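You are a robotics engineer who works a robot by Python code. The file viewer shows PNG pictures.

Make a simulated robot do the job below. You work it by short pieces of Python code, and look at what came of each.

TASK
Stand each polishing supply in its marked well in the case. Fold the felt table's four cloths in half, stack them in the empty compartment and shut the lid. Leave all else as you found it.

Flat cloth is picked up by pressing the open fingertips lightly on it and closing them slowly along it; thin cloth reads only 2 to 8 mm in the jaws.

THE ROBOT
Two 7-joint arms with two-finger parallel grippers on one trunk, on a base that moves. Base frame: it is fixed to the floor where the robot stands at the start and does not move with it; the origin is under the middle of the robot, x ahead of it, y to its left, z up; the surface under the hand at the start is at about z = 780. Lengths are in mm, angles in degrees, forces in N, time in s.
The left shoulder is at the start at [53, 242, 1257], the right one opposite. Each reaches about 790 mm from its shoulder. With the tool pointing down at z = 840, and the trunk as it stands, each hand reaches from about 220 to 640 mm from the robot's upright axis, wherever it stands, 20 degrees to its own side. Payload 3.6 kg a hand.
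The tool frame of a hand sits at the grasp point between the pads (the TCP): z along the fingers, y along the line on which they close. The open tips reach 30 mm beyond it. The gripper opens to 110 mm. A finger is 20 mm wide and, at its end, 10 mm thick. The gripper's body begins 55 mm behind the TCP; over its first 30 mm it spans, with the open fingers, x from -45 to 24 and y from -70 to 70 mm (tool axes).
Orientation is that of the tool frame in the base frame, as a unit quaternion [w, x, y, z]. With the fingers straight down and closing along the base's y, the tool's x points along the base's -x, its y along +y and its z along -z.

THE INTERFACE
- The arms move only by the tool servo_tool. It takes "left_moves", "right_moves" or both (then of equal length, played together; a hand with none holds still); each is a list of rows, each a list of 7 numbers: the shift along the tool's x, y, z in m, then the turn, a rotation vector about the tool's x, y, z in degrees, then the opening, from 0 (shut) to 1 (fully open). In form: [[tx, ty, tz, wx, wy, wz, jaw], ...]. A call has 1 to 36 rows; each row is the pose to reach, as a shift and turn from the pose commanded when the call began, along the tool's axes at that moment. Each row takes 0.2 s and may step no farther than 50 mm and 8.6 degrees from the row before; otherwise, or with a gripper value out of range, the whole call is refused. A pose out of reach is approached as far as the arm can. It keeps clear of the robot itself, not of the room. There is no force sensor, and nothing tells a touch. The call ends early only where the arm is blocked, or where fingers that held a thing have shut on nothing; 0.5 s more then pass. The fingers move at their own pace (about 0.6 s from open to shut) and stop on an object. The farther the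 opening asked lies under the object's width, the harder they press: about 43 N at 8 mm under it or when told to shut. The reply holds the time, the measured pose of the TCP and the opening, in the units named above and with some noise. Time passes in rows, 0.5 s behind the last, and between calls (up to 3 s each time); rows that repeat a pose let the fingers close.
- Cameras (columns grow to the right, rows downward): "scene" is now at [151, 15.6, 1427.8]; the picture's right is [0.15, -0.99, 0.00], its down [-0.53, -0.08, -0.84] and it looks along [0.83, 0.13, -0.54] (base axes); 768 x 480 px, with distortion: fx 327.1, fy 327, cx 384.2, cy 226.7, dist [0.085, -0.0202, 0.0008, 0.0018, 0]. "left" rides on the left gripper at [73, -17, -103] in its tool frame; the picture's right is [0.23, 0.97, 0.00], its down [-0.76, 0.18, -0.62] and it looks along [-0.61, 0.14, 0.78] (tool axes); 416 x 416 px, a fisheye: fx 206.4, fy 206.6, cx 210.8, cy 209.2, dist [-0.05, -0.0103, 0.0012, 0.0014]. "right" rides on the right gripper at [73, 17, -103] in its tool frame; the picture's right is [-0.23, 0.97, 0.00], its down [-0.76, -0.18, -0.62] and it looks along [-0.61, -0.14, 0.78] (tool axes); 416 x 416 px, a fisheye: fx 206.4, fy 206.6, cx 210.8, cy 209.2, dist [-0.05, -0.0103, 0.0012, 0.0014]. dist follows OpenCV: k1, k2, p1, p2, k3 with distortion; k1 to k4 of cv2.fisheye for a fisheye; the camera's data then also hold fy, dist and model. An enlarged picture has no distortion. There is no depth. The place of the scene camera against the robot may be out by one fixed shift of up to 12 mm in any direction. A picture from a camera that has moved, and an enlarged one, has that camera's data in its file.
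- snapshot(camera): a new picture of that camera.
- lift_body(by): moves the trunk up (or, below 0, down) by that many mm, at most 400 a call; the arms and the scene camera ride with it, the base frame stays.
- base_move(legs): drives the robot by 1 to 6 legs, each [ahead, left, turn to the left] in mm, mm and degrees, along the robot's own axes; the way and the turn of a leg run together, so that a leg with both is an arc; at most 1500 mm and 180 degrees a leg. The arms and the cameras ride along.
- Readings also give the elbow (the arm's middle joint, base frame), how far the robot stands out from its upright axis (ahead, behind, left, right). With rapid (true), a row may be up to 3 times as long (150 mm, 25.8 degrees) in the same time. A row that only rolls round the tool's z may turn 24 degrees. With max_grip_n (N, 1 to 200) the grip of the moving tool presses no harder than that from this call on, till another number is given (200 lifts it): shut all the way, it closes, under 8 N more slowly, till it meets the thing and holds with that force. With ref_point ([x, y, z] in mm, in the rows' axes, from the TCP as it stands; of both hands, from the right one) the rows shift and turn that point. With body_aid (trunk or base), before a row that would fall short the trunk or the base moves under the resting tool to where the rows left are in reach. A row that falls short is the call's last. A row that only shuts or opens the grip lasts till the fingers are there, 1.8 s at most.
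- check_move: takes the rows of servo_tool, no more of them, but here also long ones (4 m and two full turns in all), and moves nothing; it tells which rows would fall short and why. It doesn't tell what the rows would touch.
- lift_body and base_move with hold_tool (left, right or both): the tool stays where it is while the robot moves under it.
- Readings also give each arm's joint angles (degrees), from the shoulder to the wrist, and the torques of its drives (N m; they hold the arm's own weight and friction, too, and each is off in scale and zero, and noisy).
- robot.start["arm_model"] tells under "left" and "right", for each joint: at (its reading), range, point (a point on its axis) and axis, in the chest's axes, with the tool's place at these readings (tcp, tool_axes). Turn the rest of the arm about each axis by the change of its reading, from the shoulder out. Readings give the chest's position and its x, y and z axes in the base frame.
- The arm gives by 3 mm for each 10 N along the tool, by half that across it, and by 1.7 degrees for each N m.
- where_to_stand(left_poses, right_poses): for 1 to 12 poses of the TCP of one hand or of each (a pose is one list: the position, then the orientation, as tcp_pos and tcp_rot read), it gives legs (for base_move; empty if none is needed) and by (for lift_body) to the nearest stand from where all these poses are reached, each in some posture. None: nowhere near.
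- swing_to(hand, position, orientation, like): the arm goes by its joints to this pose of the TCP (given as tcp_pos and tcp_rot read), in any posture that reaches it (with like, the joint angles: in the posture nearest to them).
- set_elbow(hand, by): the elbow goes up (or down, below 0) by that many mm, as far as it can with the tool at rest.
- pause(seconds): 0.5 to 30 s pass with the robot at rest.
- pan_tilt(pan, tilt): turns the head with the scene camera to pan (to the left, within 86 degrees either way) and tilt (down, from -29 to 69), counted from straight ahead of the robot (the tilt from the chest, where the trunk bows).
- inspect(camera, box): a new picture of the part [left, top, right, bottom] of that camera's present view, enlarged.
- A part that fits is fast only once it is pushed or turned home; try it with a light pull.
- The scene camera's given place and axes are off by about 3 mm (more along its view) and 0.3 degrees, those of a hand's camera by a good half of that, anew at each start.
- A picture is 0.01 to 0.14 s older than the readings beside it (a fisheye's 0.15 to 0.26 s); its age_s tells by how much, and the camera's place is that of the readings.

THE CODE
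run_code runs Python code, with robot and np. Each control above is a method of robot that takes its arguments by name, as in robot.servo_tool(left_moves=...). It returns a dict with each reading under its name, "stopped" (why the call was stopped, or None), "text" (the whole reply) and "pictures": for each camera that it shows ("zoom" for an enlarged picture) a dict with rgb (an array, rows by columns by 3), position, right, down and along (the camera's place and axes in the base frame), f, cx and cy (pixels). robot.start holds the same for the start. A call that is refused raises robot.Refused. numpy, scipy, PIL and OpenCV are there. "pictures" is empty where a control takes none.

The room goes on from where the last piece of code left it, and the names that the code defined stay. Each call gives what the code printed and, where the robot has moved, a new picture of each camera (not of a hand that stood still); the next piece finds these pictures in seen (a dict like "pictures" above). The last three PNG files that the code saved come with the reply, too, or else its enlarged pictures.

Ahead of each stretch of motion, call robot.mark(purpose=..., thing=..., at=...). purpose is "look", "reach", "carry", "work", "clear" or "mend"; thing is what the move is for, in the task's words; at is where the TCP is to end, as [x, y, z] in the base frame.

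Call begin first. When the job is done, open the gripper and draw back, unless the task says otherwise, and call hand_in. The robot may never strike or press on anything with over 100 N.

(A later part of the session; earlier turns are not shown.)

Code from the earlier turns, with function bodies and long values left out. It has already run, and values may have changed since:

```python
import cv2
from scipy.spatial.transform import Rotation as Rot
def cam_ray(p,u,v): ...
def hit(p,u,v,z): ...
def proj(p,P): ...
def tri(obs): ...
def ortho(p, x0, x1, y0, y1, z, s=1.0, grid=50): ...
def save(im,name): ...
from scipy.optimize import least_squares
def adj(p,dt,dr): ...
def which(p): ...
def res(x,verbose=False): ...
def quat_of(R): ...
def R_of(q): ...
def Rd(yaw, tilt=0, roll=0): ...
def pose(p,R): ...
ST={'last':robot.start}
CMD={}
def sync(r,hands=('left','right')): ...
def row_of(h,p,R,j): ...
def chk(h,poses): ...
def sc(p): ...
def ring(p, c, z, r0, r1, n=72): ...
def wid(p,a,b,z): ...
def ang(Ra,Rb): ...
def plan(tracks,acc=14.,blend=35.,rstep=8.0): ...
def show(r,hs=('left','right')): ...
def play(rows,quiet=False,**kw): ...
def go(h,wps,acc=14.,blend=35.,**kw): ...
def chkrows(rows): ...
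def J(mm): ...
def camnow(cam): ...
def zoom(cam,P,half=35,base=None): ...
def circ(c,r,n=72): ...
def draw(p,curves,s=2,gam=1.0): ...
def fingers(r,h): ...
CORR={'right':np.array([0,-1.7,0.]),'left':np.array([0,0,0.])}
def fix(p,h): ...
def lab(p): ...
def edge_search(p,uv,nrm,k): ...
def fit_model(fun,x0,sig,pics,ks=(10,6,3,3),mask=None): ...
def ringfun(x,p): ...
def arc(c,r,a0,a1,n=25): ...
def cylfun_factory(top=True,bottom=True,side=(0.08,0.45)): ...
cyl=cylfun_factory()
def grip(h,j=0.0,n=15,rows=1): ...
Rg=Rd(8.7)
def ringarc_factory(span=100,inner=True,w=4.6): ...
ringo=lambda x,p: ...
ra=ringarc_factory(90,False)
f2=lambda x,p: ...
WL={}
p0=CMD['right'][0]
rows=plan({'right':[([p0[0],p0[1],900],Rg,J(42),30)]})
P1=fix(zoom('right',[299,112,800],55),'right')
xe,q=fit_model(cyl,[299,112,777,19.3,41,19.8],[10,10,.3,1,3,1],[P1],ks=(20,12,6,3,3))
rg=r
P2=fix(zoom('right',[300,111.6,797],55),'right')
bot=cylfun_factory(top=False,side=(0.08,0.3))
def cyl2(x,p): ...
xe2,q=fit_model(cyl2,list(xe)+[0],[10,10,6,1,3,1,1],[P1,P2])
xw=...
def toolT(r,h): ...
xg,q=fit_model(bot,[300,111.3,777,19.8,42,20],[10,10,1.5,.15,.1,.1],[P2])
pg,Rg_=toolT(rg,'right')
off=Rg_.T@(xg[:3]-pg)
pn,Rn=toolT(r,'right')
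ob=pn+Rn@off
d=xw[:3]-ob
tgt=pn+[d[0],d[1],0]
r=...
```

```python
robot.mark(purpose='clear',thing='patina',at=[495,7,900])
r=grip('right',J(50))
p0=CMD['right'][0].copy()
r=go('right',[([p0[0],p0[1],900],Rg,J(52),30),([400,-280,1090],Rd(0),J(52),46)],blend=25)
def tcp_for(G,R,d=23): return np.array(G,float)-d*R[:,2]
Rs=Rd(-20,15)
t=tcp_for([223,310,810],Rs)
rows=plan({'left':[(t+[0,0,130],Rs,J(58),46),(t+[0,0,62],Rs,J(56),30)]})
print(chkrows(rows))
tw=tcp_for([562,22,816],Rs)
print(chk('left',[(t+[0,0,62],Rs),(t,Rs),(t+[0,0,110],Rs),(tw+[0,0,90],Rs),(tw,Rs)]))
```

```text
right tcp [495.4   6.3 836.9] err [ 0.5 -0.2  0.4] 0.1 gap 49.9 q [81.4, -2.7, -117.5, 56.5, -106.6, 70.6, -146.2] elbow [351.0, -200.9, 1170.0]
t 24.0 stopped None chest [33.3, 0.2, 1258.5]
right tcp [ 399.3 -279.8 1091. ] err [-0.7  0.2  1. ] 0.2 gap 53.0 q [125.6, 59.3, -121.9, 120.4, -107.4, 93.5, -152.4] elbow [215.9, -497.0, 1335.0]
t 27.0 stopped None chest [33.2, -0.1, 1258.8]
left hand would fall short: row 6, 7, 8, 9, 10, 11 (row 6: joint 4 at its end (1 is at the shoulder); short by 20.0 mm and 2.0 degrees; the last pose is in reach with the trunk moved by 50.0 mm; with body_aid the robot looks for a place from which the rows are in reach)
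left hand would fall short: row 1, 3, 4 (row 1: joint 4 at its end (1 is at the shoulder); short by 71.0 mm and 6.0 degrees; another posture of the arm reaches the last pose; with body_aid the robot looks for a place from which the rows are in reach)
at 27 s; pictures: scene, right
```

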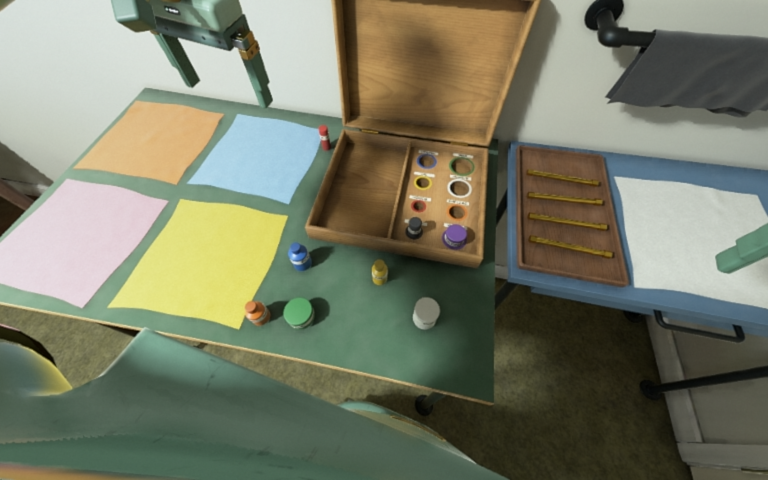

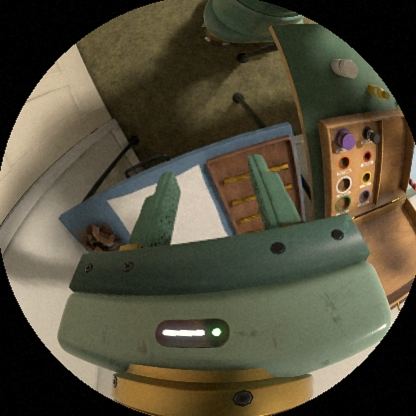

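```python
AM=robot.start['arm_model']
def fk(h,q,allpts=False):
    m=AM[h]; R=np.eye(3); t=np.zeros(3); pts=[]
    for i in range(7):
        a=np.array(m['axis'][i],float); a/=np.linalg.norm(a); p=np.array(m['point'][i])
        pts.append(R@p+t)
        Ri=Rot.from_rotvec(a*np.radians(q[i]-m['at'][i])).as_matrix()
        t=t+R@(p-Ri@p); R=R@Ri
    P=R@np.array(m['tcp'])+t; Rt=R@np.array(m['tool_axes']).T
    return (P,Rt,pts) if allpts else (P,Rt)
def chest(r): return np.array(r['chest position']),np.array(r['chest axes']).T
for h in('left','right'):
    c,C=chest(r); P,Rt=fk(h,r[h+'_joint angles']); print(h,(c+C@P).round(1),r[h+'_tcp_pos'])
for q4 in(2,10,20,30,60,90,120,135,144):
    q=list(AM['left']['at']); q[3]=q4; P,Rt,pts=fk('left',q,True); print(q4,np.linalg.norm(pts[5]-pts[1]).round(0),end='; ')
print()
def ik(h,p,R,q0,ch=None,w=0.02):
    c,C=ch if ch is not None else chest(ST['last']); pl=C.T@(np.array(p)-c); Rl=C.T@R
    lo,hi=np.array(AM[h]['range']).T
    def f(q):
        P,Rt=fk(h,q); return np.concatenate([P-pl,Rot.from_matrix(Rl.T@Rt).as_rotvec(degrees=True)*3,(q-np.array(q0))*w])
    s=least_squares(f,np.clip(q0,lo+1,hi-1),bounds=(lo,hi),max_nfev=60)
    return s.x,float(np.linalg.norm(s.fun[:6]))
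def wristd(h,p,R,ch=None):
    c,C=ch if ch is not None else chest(ST['last']); sh=c+C@np.array(AM[h]['point'][1]); return float(np.linalg.norm(np.array(p)-190*R[:,2]-sh))
for yaw in(-20,-50,-80,-110):
  for tilt in (0,10,20):
    R=Rd(yaw,tilt); t=tcp_for([223,310,810],R); t2=tcp_for([246,236,810],R)
    print(yaw,tilt,[round(wristd('left',t+[0,0,d],R)) for d in(0,45,70)],[round(wristd('left',t2+[0,0,d],R)) for d in(0,45,70)],'well',round(wristd('left',tcp_for([562,22,816],Rd(-23,tilt)),Rd(-23,tilt))))
```

```text
left [ 449.5  390.  1111.5] [450.1, 390.4, 1110.4]
right [ 398.8 -279.8 1091.5] [399.3, -279.8, 1091.0]
2 601.0; 10 603.0; 20 601.0; 30 595.0; 60 549.0; 90 466.0; 120 351.0; 135 284.0; 144 242.0; 
-20 0 [298, 264, 247] [304, 271, 254] well 600
-20 10 [285, 249, 230] [286, 250, 231] well 567
-20 20 [283, 245, 225] [278, 238, 218] well 539
-50 0 [298, 264, 247] [304, 271, 254] well 600
-50 10 [296, 261, 243] [293, 258, 240] well 567
-50 20 [303, 268, 249] [292, 255, 235] well 539
-80 0 [298, 264, 247] [304, 271, 254] well 600
-80 10 [307, 274, 257] [304, 270, 253] well 567
-80 20 [325, 292, 276] [313, 279, 262] well 539
-110 0 [298, 264, 247] [304, 271, 254] well 600
-110 10 [317, 285, 269] [316, 284, 267] well 567
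-110 20 [344, 313, 297] [336, 304, 288] well 539
at 27 s; pictures: none, as the robot has not moved
```

```python
Rs=Rd(-75,17); Rw=Rd(-20,17)
t=tcp_for([223,308,809],Rs)
rows=plan({'left':[(t+[40,20,110],Rs,J(58),46),(t+[0,0,66],Rs,J(56),30)]})
print(chkrows(rows))
tw=tcp_for([562,22,815],Rw)
print(chk('left',[(t+[40,20,110],Rs),(t+[0,0,66],Rs),(t,Rs),(t+[0,0,55],Rs),(t+[110,-90,85],Rd(-55,17)),(tw+[0,0,80],Rw),(tw,Rw)]))
```

```text
every row is in reach
every row is in reach
at 27 s; pictures: scene
```

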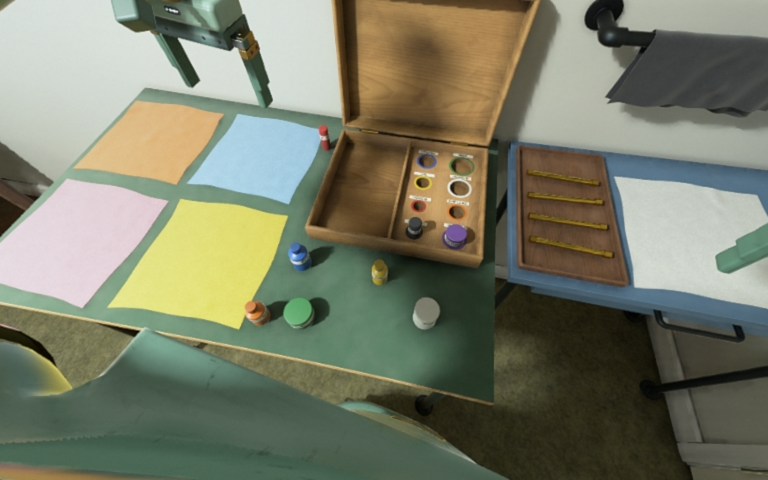

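```python
robot.mark(purpose='reach',thing='shellac',at=[float(a) for a in t])
r=play(rows)
H1=zoom('left',[223,308,805],58)
save(draw(H1,[circ([223,308,778],16.5),circ([223,308,838],9.5),fingers(r,'left')],gam=.7),'e1.png')
```

```text
left tcp [221.1 313.7 896.9] err [-0.2 -0.8 -0.1] 0.3 gap 55.4 q [29.5, 92.9, -74.1, 138.8, 69.4, -48.0, -8.5] elbow [65.1, 555.1, 1249.0]
t 30.6 stopped None chest [33.0, -0.1, 1258.8]
at 31 s; pictures: scene, left, e1.png
```

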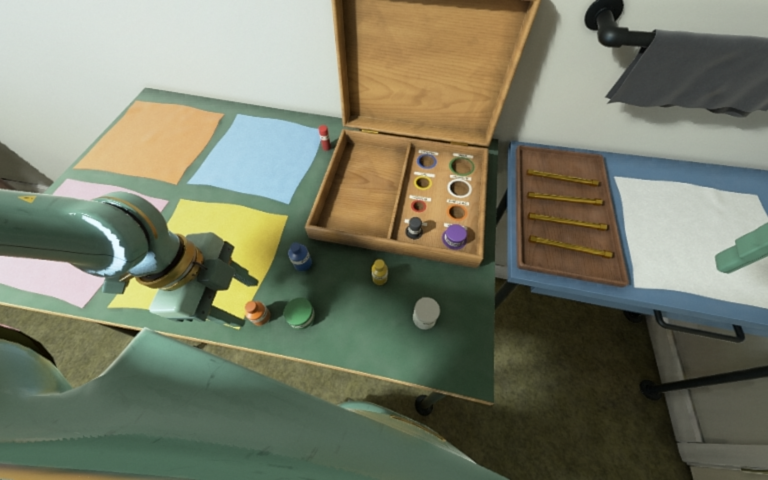

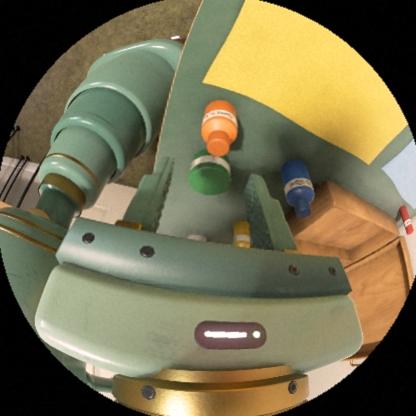

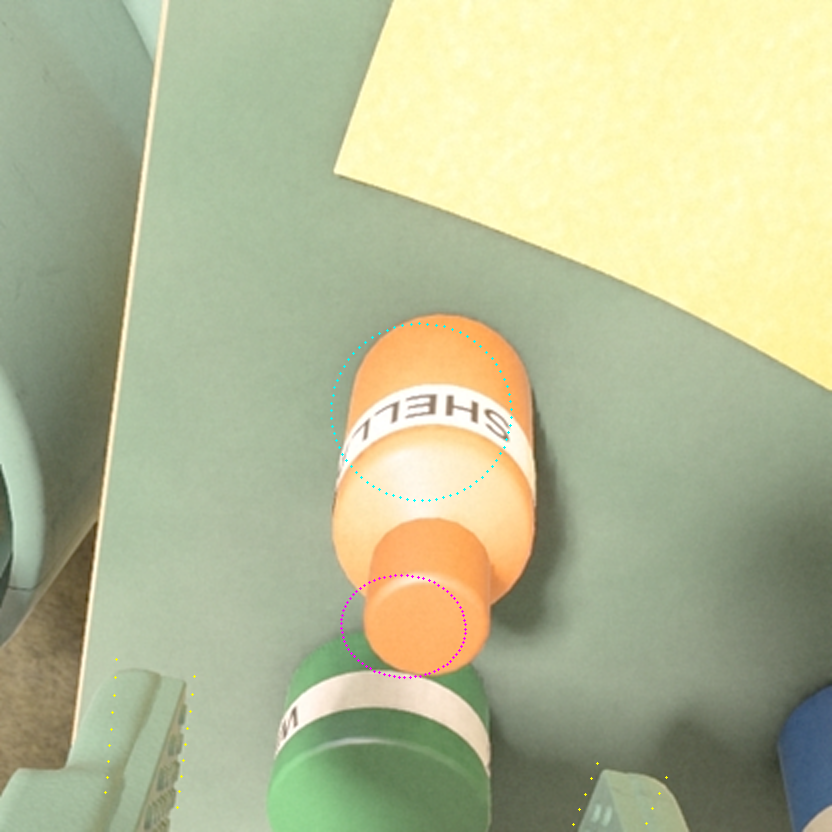

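```python
CORR['left']=np.array([0,0.2,0.])
H1=fix(H1,'left')
btl=cylfun_factory(top=True,side=(0.05,0.4))
xe,q=fit_model(btl,[226,310,778,16.3,60,9.5],[10,10,2,.5,3,.5],[H1],ks=(10,8,6,3,3)); print(xe.round(1),q)
H2=fix(zoom('left',[246,237,800],35),'left')
save(np.hstack([draw(H1,btl(xe,H1),gam=1),draw(H2,[],gam=1)]),'e1.png')
```

```text
[225.6 311.1 778.3  16.5  60.9   9.4] (0.02, 83, 85)
at 31 s; pictures: e1.png
```

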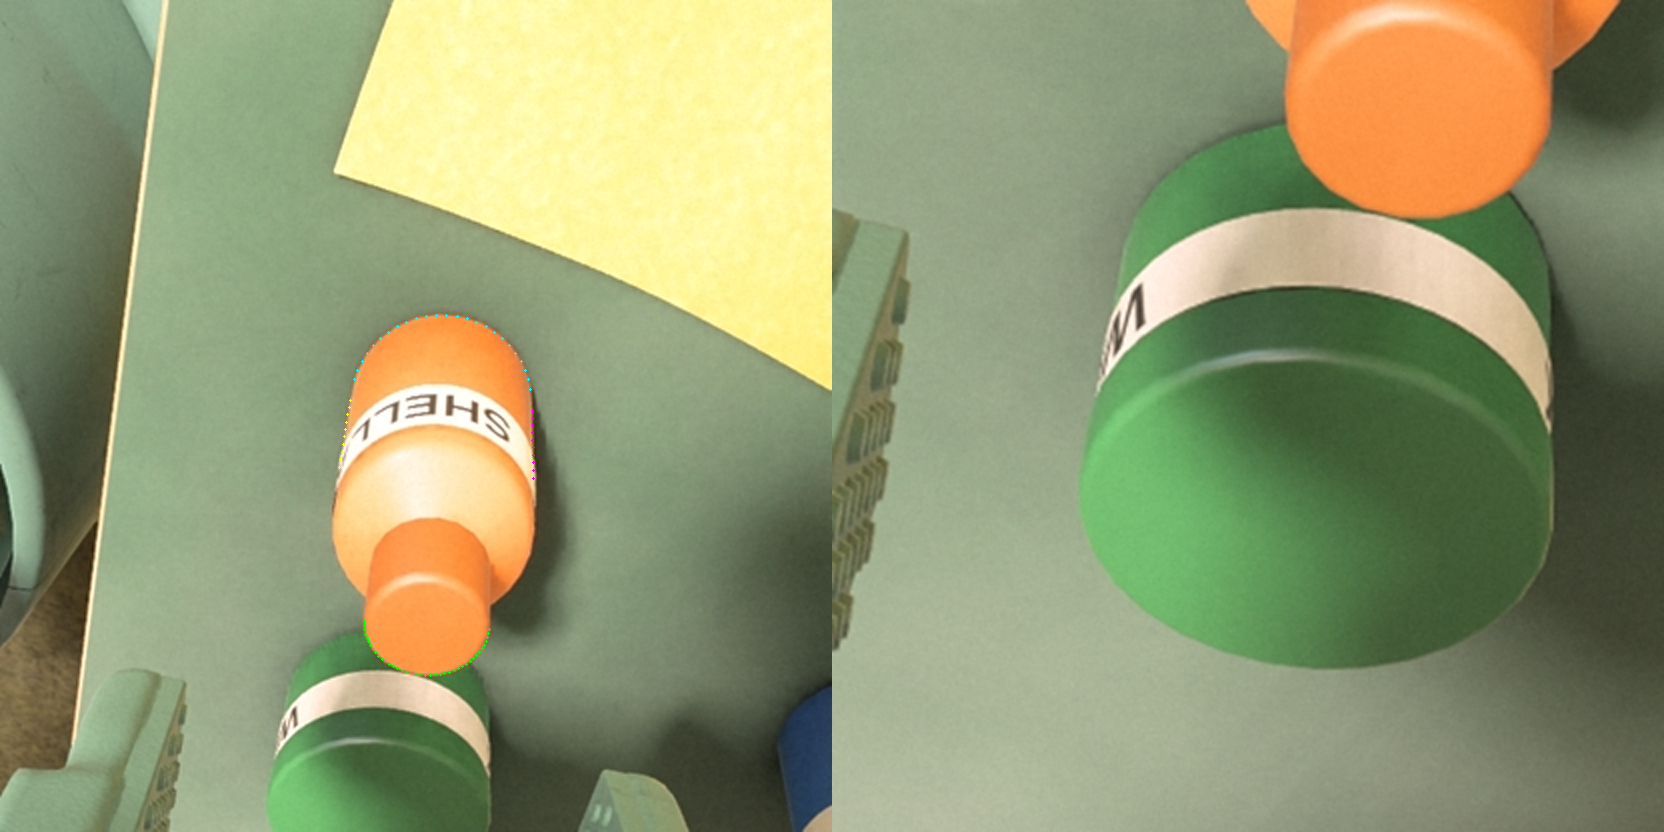

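```python
def pick(h,xy,zt,R,w,rr,hh,gz=32,n=15):
    t=tcp_for([xy[0],xy[1],zt+gz],R)
    go(h,[(t+[0,0,36],R,J(w+2),20),(t,R,J(w),20)],blend=8,quiet=True)
    r=grip(h,n=n)
    G=fix(zoom(h,[xy[0],xy[1],zt+20],58),h)
    r0=(r[h+'_finger_gap']+0.7)/2
    xg,q=fit_model(bot,[xy[0],xy[1],zt,r0,hh,20],[10,10,2,.15,.1,.1],[G]); print('held',xg.round(1),q,'r from gap',r0)
    pg,Rg_=toolT(r,h); off=Rg_.T@(xg[:3]-pg); print('off',off.round(1))
    return r,off,xg,G
r,off,xg,G=pick('left',xe[:2],778.3,Rs,50,16.5,60)
save(draw(G,bot(xg,G)+[fingers(r,'left')]),'e1.png')
```

```text
left tcp [223.9 317.2 832.2] err [ 0.  -0.4 -0.1] 0.1 gap 30.4 q [25.5, 84.0, -76.7, 127.8, 62.3, -43.3, -10.2] elbow [80.0, 549.0, 1202.0]
t 34.2 stopped None chest [33.0, -0.1, 1258.8]
held [225.3 312.9 781.1  15.7  60.   20. ] (0.06, 45, 45) r from gap 15.549999999999999
off [10.6  0.4 50.2]
at 34 s; pictures: scene, left, e1.png
```

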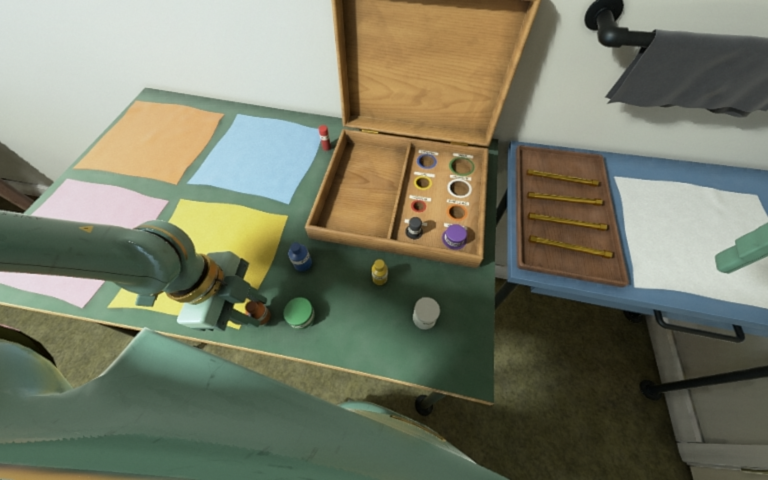

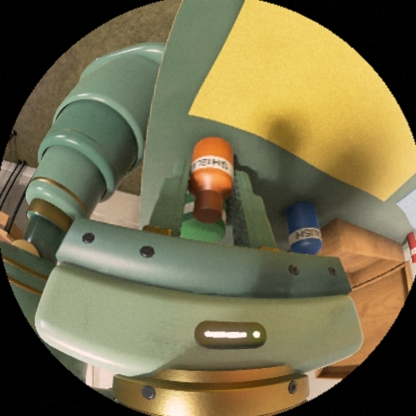

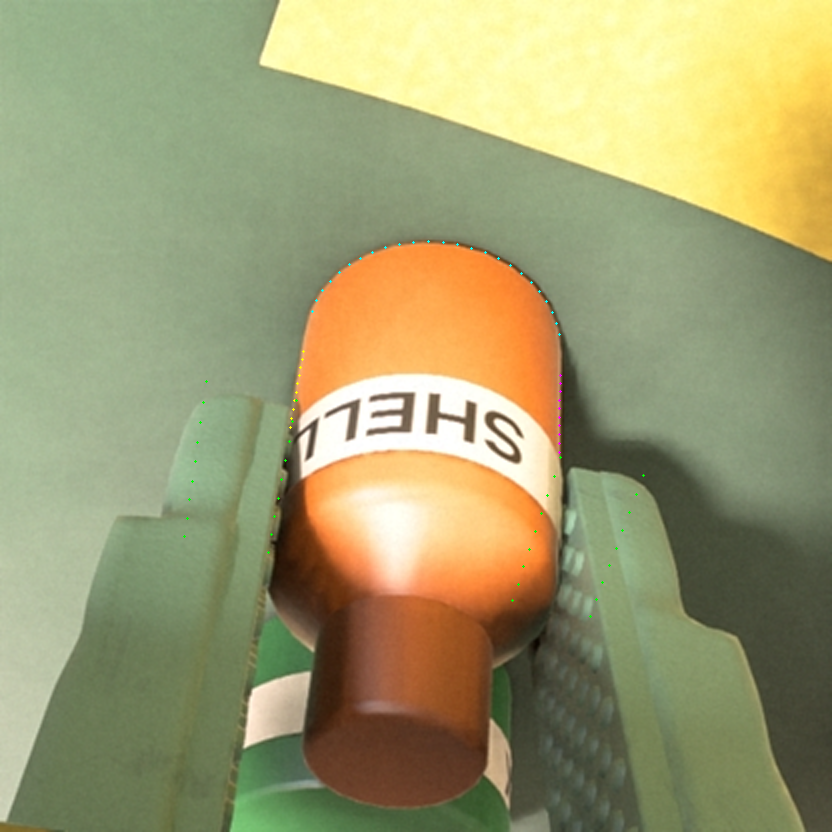

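```python
RAD={k:WL[k][3]-6.0 for k in WL}
def heldfit(h,r,G,xg,rr,sr=.1):
    x,q=fit_model(bot,[xg[0],xg[1],xg[2],rr,xg[4],20],[10,10,4,sr,.1,.1],[G]); pg,Rg_=toolT(r,h); off=Rg_.T@(x[:3]-pg); print('held',x.round(1),q,'off',off.round(1)); return off
off=heldfit('left',r,G,xg,RAD['shellac'])
def ringmeas(h,r,name,guess,off,span=80,half=52,ks=(14,10,6,3,3)):
    P=fix(zoom(h,[guess[0],guess[1],guess[2]+5],half),h)
    f=ringarc_factory(span,False)
    xw,q=fit_model(f,list(guess)+[WL[name][3]],[10,10,4,.03],[P],ks=ks)
    pn,Rn=toolT(r,h); ob=pn+Rn@off; d=xw[:3]-ob
    print('ring',xw.round(1),q,'obj',ob.round(1),'d',d.round(1))
    return xw,d,P,draw(P,f(xw,P)+bot(np.array(list(ob)+[RAD[name],50,20]),P),gam=.9)
p0=CMD['left'][0].copy()
W_=np.array([563,25,801.5]); tw=W_+[0,0,11]-Rw@off
robot.mark(purpose='carry',thing='shellac',at=[float(a) for a in tw-[0,0,28]])
rows=plan({'left':[(p0+[0,0,55],Rs,0,25),(p0+[110,-90,88],Rd(-55,17),0,46),(tw+[0,0,52],Rw,0,46),(tw,Rw,0,22)]},blend=20)
print(chkrows(rows))
r=play(rows)
xw,d,P,im=ringmeas('left',r,'shellac',W_,off)
Zs=sc(zoom('scene',[561,24,810],22))
save(np.hstack([im,cv2.resize(draw(Zs,[],s=1,gam=.7),(1331,832))]),'e4.png')
```

```text
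held [226.1 311.1 779.1  16.1  60.   20. ] (0.01, 45, 45) off [ 9.4  0.7 52.7]
every row is in reach
left tcp [557.   25.9 866.1] err [ 0.2 -0.7  0.5] 0.2 gap 30.4 q [60.3, 8.4, -71.6, 66.2, 68.9, -85.7, 59.8] elbow [314.3, 260.1, 1083.9]
t 38.1 stopped None chest [33.7, 0.2, 1257.5]
ring [567.6  26.8 800.9  22.1] (0.01, 50, 50) obj [563.3  24.3 813. ] d [  4.3   2.5 -12.1]
at 38 s; pictures: scene, left
```

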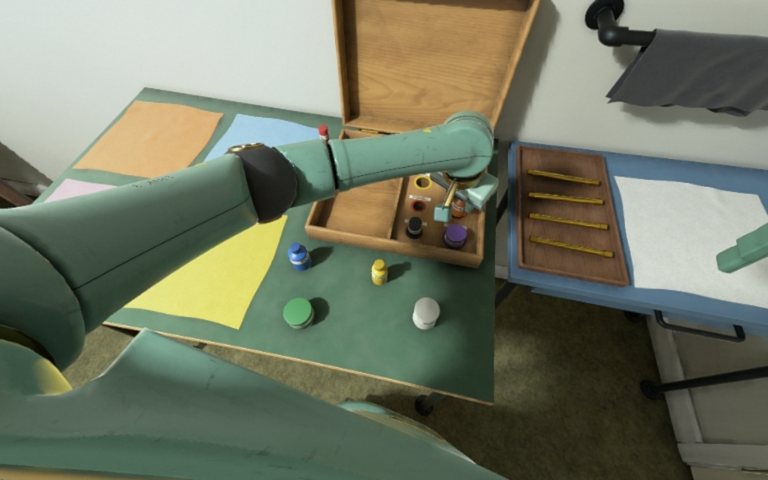

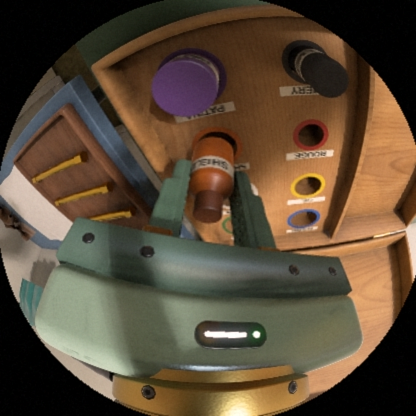

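```python
dW=xw[:2]-WL['shellac'][:2]
WLL={}
for k in('rouge','oil','polish'):
    g=[WL[k][0]+dW[0],WL[k][1]+dW[1],801]
    Pk=fix(zoom('left',g,30),'left')
    x,q=fit_model(ringo,g+[WL[k][3]],[10,10,4,.03],[Pk],ks=(12,8,5,3,3)); print(k,x.round(1),q,(x[:2]-WL[k][:2]).round(1)); WLL[k]=x
print(dW)
save(np.hstack([cv2.resize(im,(600,600),interpolation=cv2.INTER_AREA),cv2.resize(draw(Zs,[],s=1,gam=.7),(960,600))]),'e5.png')
```

```text
rouge [553.  108.9 803.   16.8] (0.49, 72, 72) [4.1 1.6]
oil [621.7 121.1 800.8  20.6] (0.49, 69, 72) [5.4 3.3]
polish [687.5 131.8 801.6  24. ] (0.44, 72, 72) [4.2 3.6]
[6.36387508 2.40023161]
at 38 s; pictures: e5.png
```

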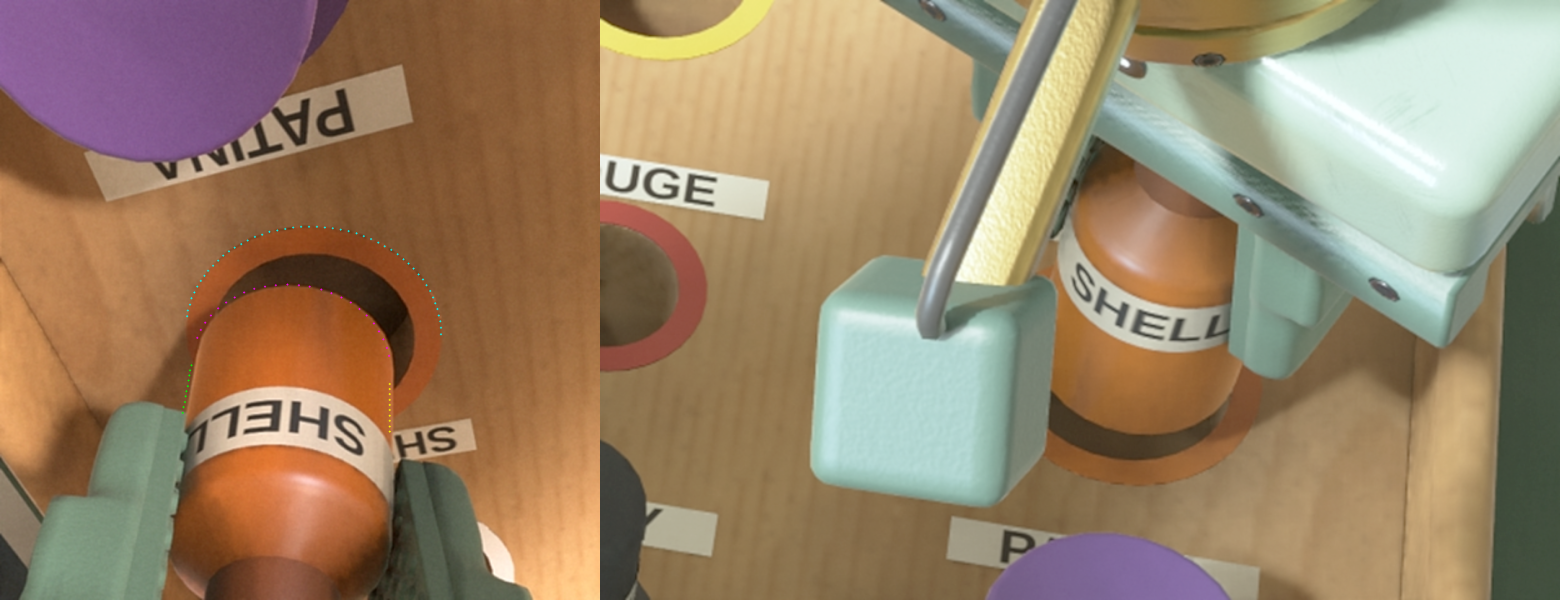

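```python
def insert(h,r,d,name,depth=16.5):
    pn,Rn=toolT(r,h); R=CMD[h][1]; tgt=pn+[d[0],d[1],0]
    r=go(h,[([tgt[0],tgt[1],pn[2]+d[2]+7],R,0,6),([tgt[0],tgt[1],pn[2]+d[2]-depth],R,0,6)],blend=2)
    ob=np.array(r[h+'_tcp_pos'])+R@off
    E=fix(zoom(h,ob+[0,0,22],52),h)
    Zs=sc(zoom('scene',list(WL[name][:2])+[808],22))
    save(np.hstack([draw(E,[],s=1,gam=.8),cv2.resize(draw(Zs,[],s=1,gam=.7),(666,416))]),'ins.png')
    return r
r=insert('left',r,np.array([3.8,2.6,-11.6]),'shellac')
```

```text
left tcp [561.   27.8 839.1] err [ 0.2 -0.7  1.1] 0.2 gap 30.4 q [58.8, 6.6, -72.0, 60.3, 66.1, -80.1, 55.3] elbow [310.1, 249.9, 1077.0]
t 39.5 stopped None chest [33.5, 0.1, 1257.5]
at 39 s; pictures: scene, left, ins.png
```

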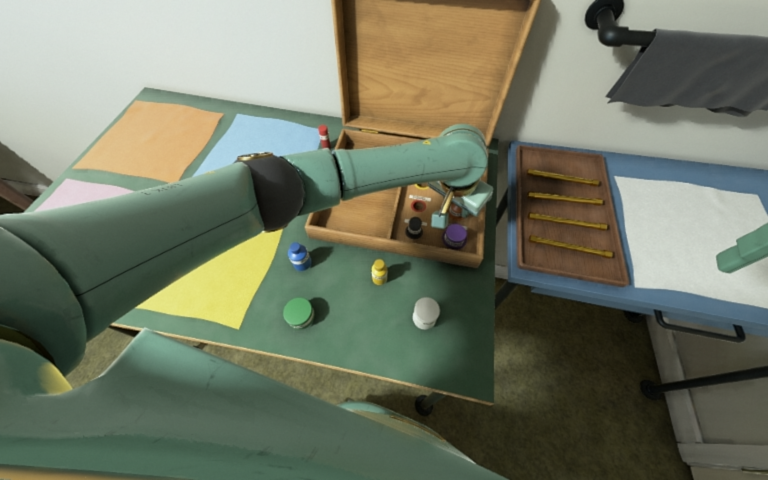

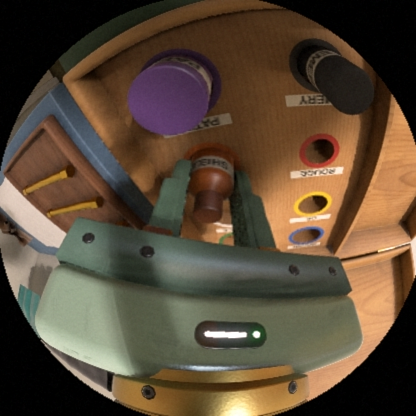

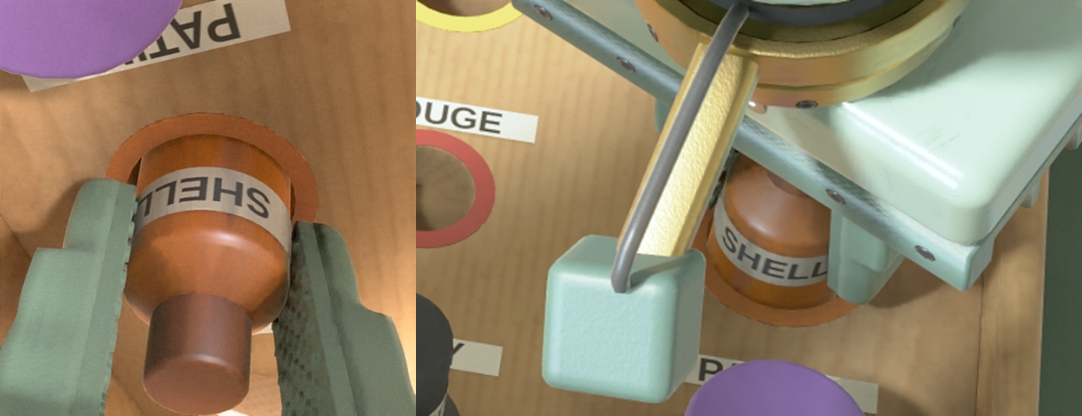

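```python
def release(h,name,w,up=62):
    p0=CMD[h][0].copy(); R=CMD[h][1]
    robot.mark(purpose='clear',thing=name,at=[float(a) for a in p0+[0,0,up]])
    play({h:[(p0,R,J(w))]},quiet=True)
    return p0,R
p0,Rp=release('left','shellac',45)
Ro=Rd(-18,20); t=tcp_for([372,132,811],Ro)
rows=plan({'left':[(p0+[-8,3,68],Rp,J(46),30),(t+[15,-5,80],Ro,J(50),46),(t+[0,0,62],Ro,J(50),25)]},blend=25)
print(chkrows(rows))
robot.mark(purpose='reach',thing='oil',at=[float(a) for a in t])
r=play(rows)
H1=fix(zoom('left',[372,132,805],55),'left')
xe,q=fit_model(btl,[372,132,779,RAD['oil'],62,9.4],[10,10,2,.1,3,.3],[H1],ks=(16,10,6,3,3)); print(xe.round(1),q)
save(draw(H1,btl(xe,H1)),'e1.png')
```

```text
every row is in reach
left tcp [364.3 133.4 894.9] err [-0.2 -1.   0.3] 0.1 gap 48.4 q [46.1, 42.4, -75.7, 126.8, 63.6, -101.3, 91.9] elbow [221.1, 431.0, 1072.9]
t 42.5 stopped None chest [33.1, -0.1, 1258.3]
[369.2 132.8 778.9  14.6  64.8   9.4] (0.45, 74, 85)
at 43 s; pictures: scene, left, e1.png
```

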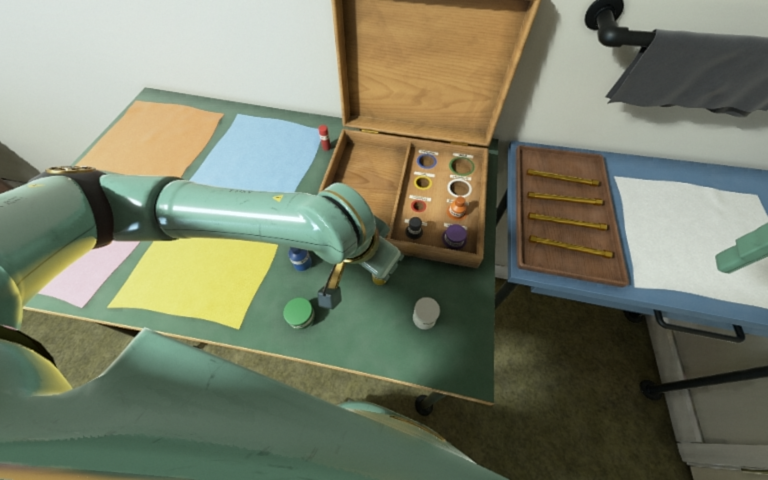

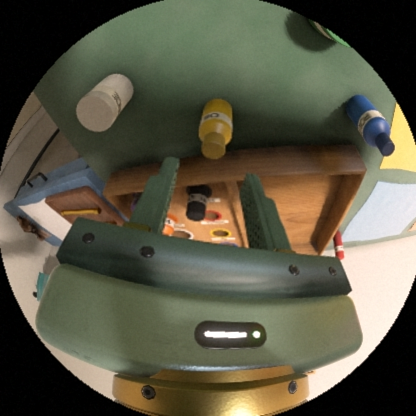

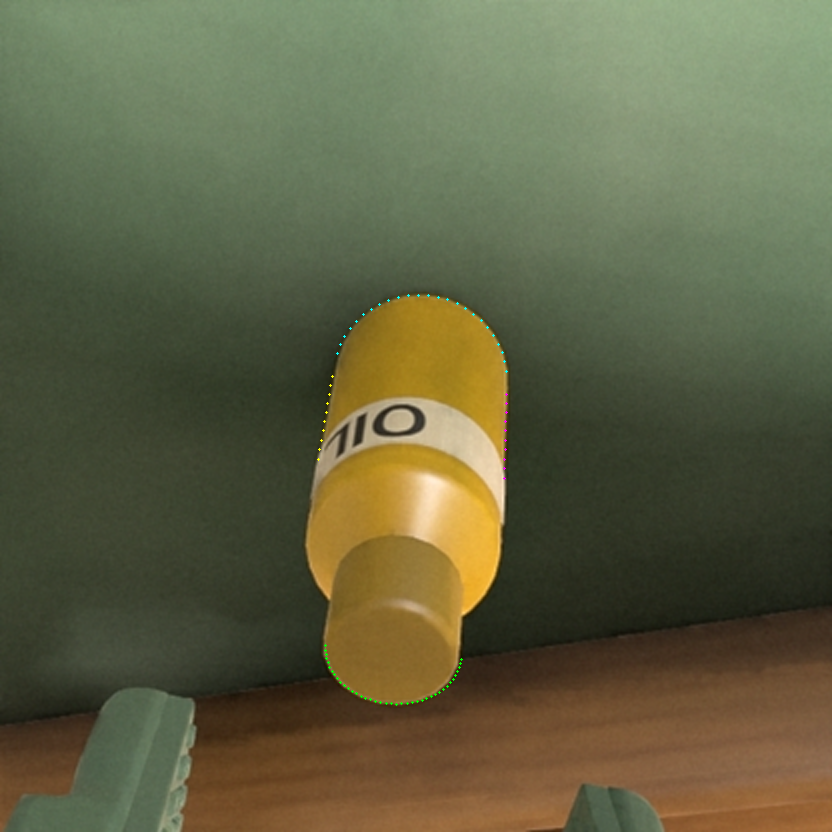

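```python
r,off,xg,G=pick('left',xe[:2],779,Ro,45,14.6,64)
off=heldfit('left',r,G,xg,RAD['oil'])
if 24<r['left_finger_gap']<31:
    p0=CMD['left'][0].copy(); Rw=Rd(-12,20)
    W_=np.array([621.3,120.7,801.5]); tw=W_+[0,0,10]-Rw@off
    robot.mark(purpose='carry',thing='oil',at=[float(a) for a in tw-[0,0,27]])
    rows=plan({'left':[(p0+[0,0,88],Ro,0,35),(tw+[0,0,55],Rw,0,46),(tw,Rw,0,22)]},blend=20)
    c=chkrows(rows); print(c)
    if c.startswith('every'):
        r=play(rows)
        xw,d,P,im=ringmeas('left',r,'oil',W_,off)
        save(np.hstack([draw(G,bot(xg,G)),im])[::,::],'e4.png')
```

```text
left tcp [361.6 134.8 832.6] err [-0.2 -0.4 -0. ] 0.2 gap 27.7 q [40.1, 41.1, -77.9, 118.3, 51.9, -89.7, 85.4] elbow [203.1, 425.1, 1052.1]
t 45.5 stopped None chest [33.2, -0.1, 1258.3]
held [371.2 132.8 781.1  14.3  64.   20. ] (0.04, 43, 45) r from gap 14.2
off [ 8.5  1.3 51.7]
held [373.  132.5 779.2  14.6  64.   20. ] (0.02, 42, 45) off [ 7.4  1.5 54.1]
every row is in reach
left tcp [609.3 121.  865.7] err [-0.4 -0.6  0.8] 0.2 gap 27.7 q [60.5, 15.6, -66.8, 60.9, 67.0, -78.4, 53.1] elbow [311.8, 300.0, 1092.0]
t 48.6 stopped None chest [33.3, 0.0, 1258.7]
ring [621.2 120.5 800.   20.6] (0.01, 50, 50) obj [621.1 120.2 812.3] d [  0.1   0.3 -12.3]
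at 49 s; pictures: scene, left, e4.png
```

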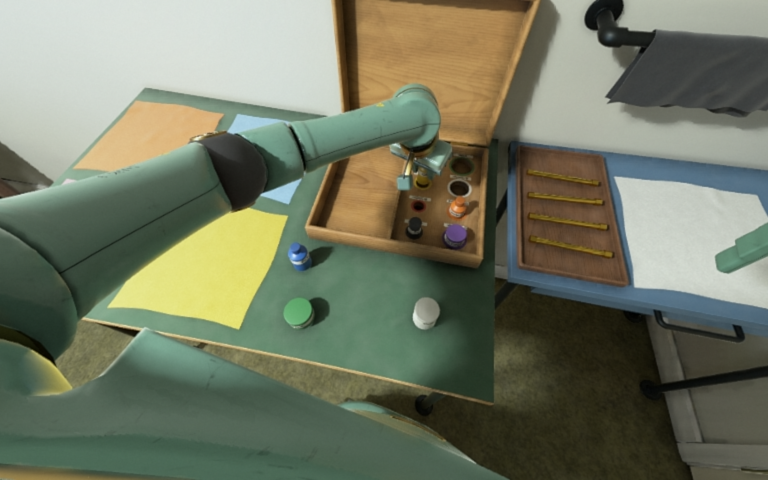

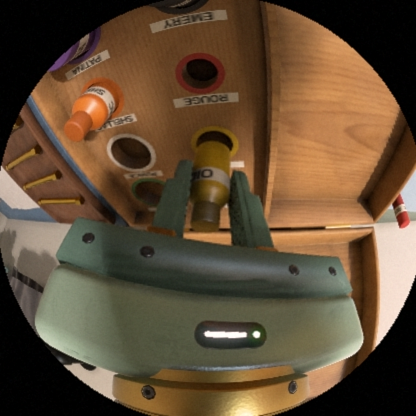

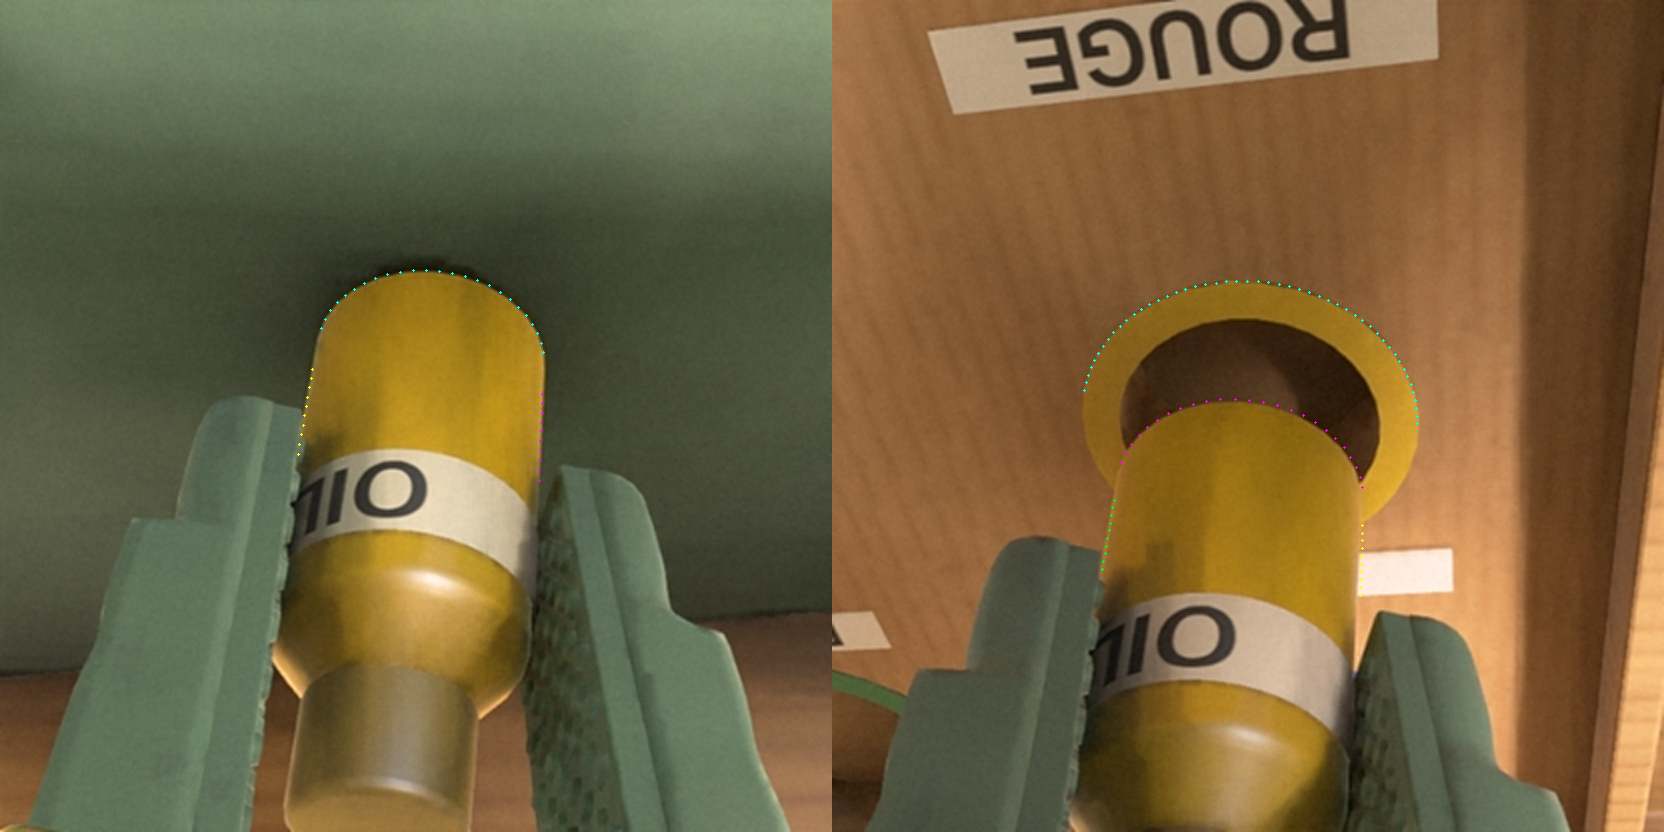

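```python
pn,Rn=toolT(r,'left'); ob=pn+Rn@off
O1=fix(zoom('left',ob+[0,0,35],62),'left')
Zs=sc(zoom('scene',[616,118,835],22))
def leanfun(base):
    def f(x,p):
        Rl=Rot.from_rotvec([np.radians(x[6]),np.radians(x[7]),0]).as_matrix(); c=np.array(x[:3])
        q=dict(position=c+Rl.T@(np.array(p['position'])-c))
        return [c+(C-c)@Rl.T for C in base(x,q)]
    return f
bl=leanfun(btl)
xl,q=fit_model(bl,list(ob)+[14.5,64.8,9.4,0,0],[10,10,3,.1,.7,.2,8,8],[O1],ks=(16,10,6,3,3)); print(xl.round(1),q)
save(np.hstack([draw(O1,bl(xl,O1)),cv2.resize(draw(Zs,[],s=1,gam=.7)[:,150:630],(832,832))]),'e4.png')
```

```text
[620.5 120.  812.6  14.5  65.5   9.3   0.8   2.5] (0.41, 75, 85)
at 49 s; pictures: e4.png
```

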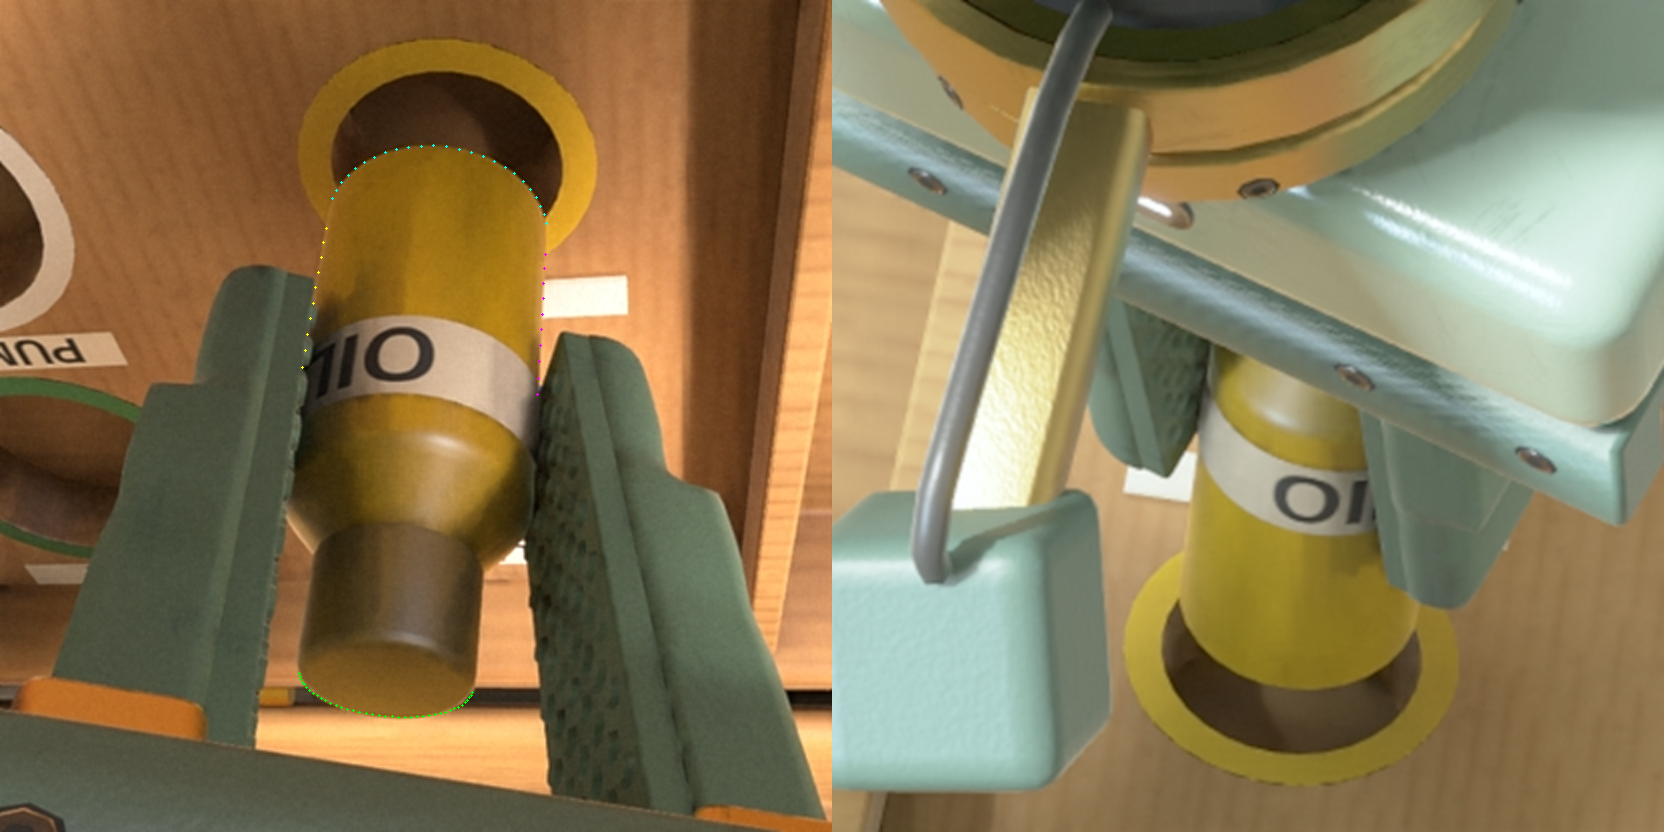

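```python
off=Rn.T@(np.array([620.8,120.1,812.4])-pn)
Rw=Rd(-12,22); tw=xw[:3]-Rw@off
r=go('left',[(tw+[0.2,0.3,6],Rw,0,5),(tw+[0.2,0.3,-16.5],Rw,0,6)],blend=2)
E=fix(zoom('left',xw[:3]+[0,0,8],52),'left'); Zs=sc(zoom('scene',list(WL['oil'][:2])+[808],22))
save(np.hstack([draw(E,[],s=1,gam=.8),cv2.resize(draw(Zs,[],s=1,gam=.7),(666,416))]),'ins.png')
```

```text
left tcp [608.5 121.3 839.9] err [ 0.3 -0.9  3.5] 0.5 gap 27.7 q [58.1, 15.0, -67.4, 58.5, 62.1, -71.4, 51.0] elbow [305.0, 297.1, 1080.0]
t 50.2 stopped None chest [32.3, -0.2, 1258.9]
at 50 s; pictures: scene, left, ins.png
```

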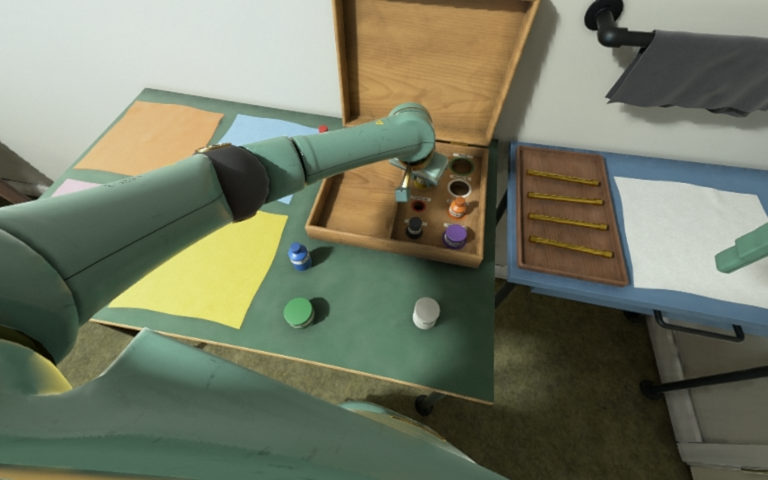

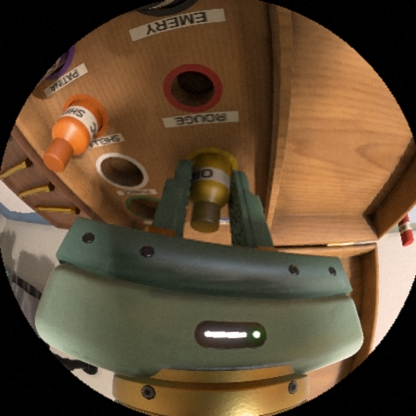

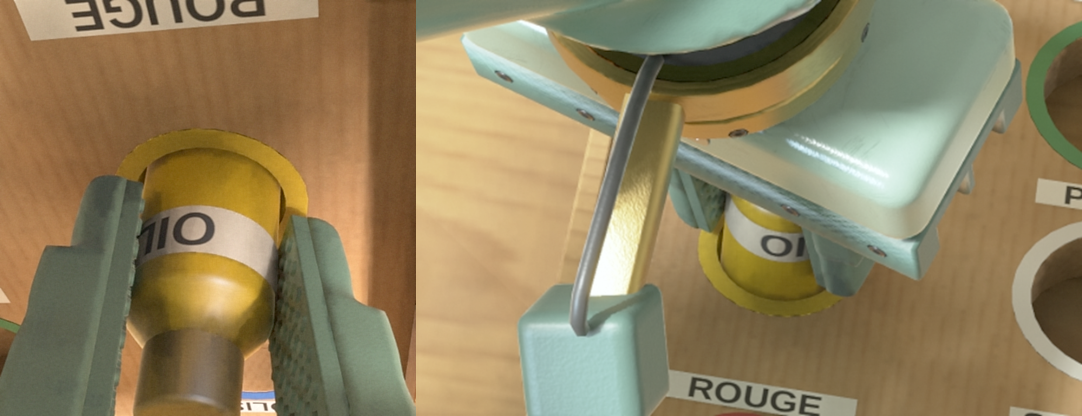

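```python
p0,Rp=release('left','oil',42)
Rx=Rd(-80,23); t=tcp_for([249,241,809],Rx)
rows=plan({'left':[(p0+[-12,3,78],Rp,J(44),30),(t+[90,-30,88],Rd(-62,23),J(66),46),(t+[0,0,48],Rx,J(68),30)]},blend=25)
c=chkrows(rows); print(c)
robot.mark(purpose='reach',thing='wax',at=[float(a) for a in t])
if c.startswith('every'):
    r=play(rows)
    H1=fix(zoom('left',[249,241,795],58),'left')
    xe,q=fit_model(cyl,[249,241,779.5,RAD['wax'],36,24],[10,10,2,.1,3,.5],[H1],ks=(16,10,6,3,3)); print(xe.round(1),q)
    save(draw(H1,cyl(xe,H1)),'e1.png')
```

```text
every row is in reach
left tcp [246.1 249.5 878.7] err [-1.3 -0.4  0.5] 0.4 gap 67.9 q [30.4, 79.4, -72.5, 135.2, 69.7, -52.6, -8.0] elbow [97.1, 543.0, 1184.1]
t 55.2 stopped None chest [33.0, 0.1, 1258.9]
[250.6 243.  780.9  23.7  33.6  24.2] (0.03, 80, 85)
at 55 s; pictures: scene, left, e1.png
```

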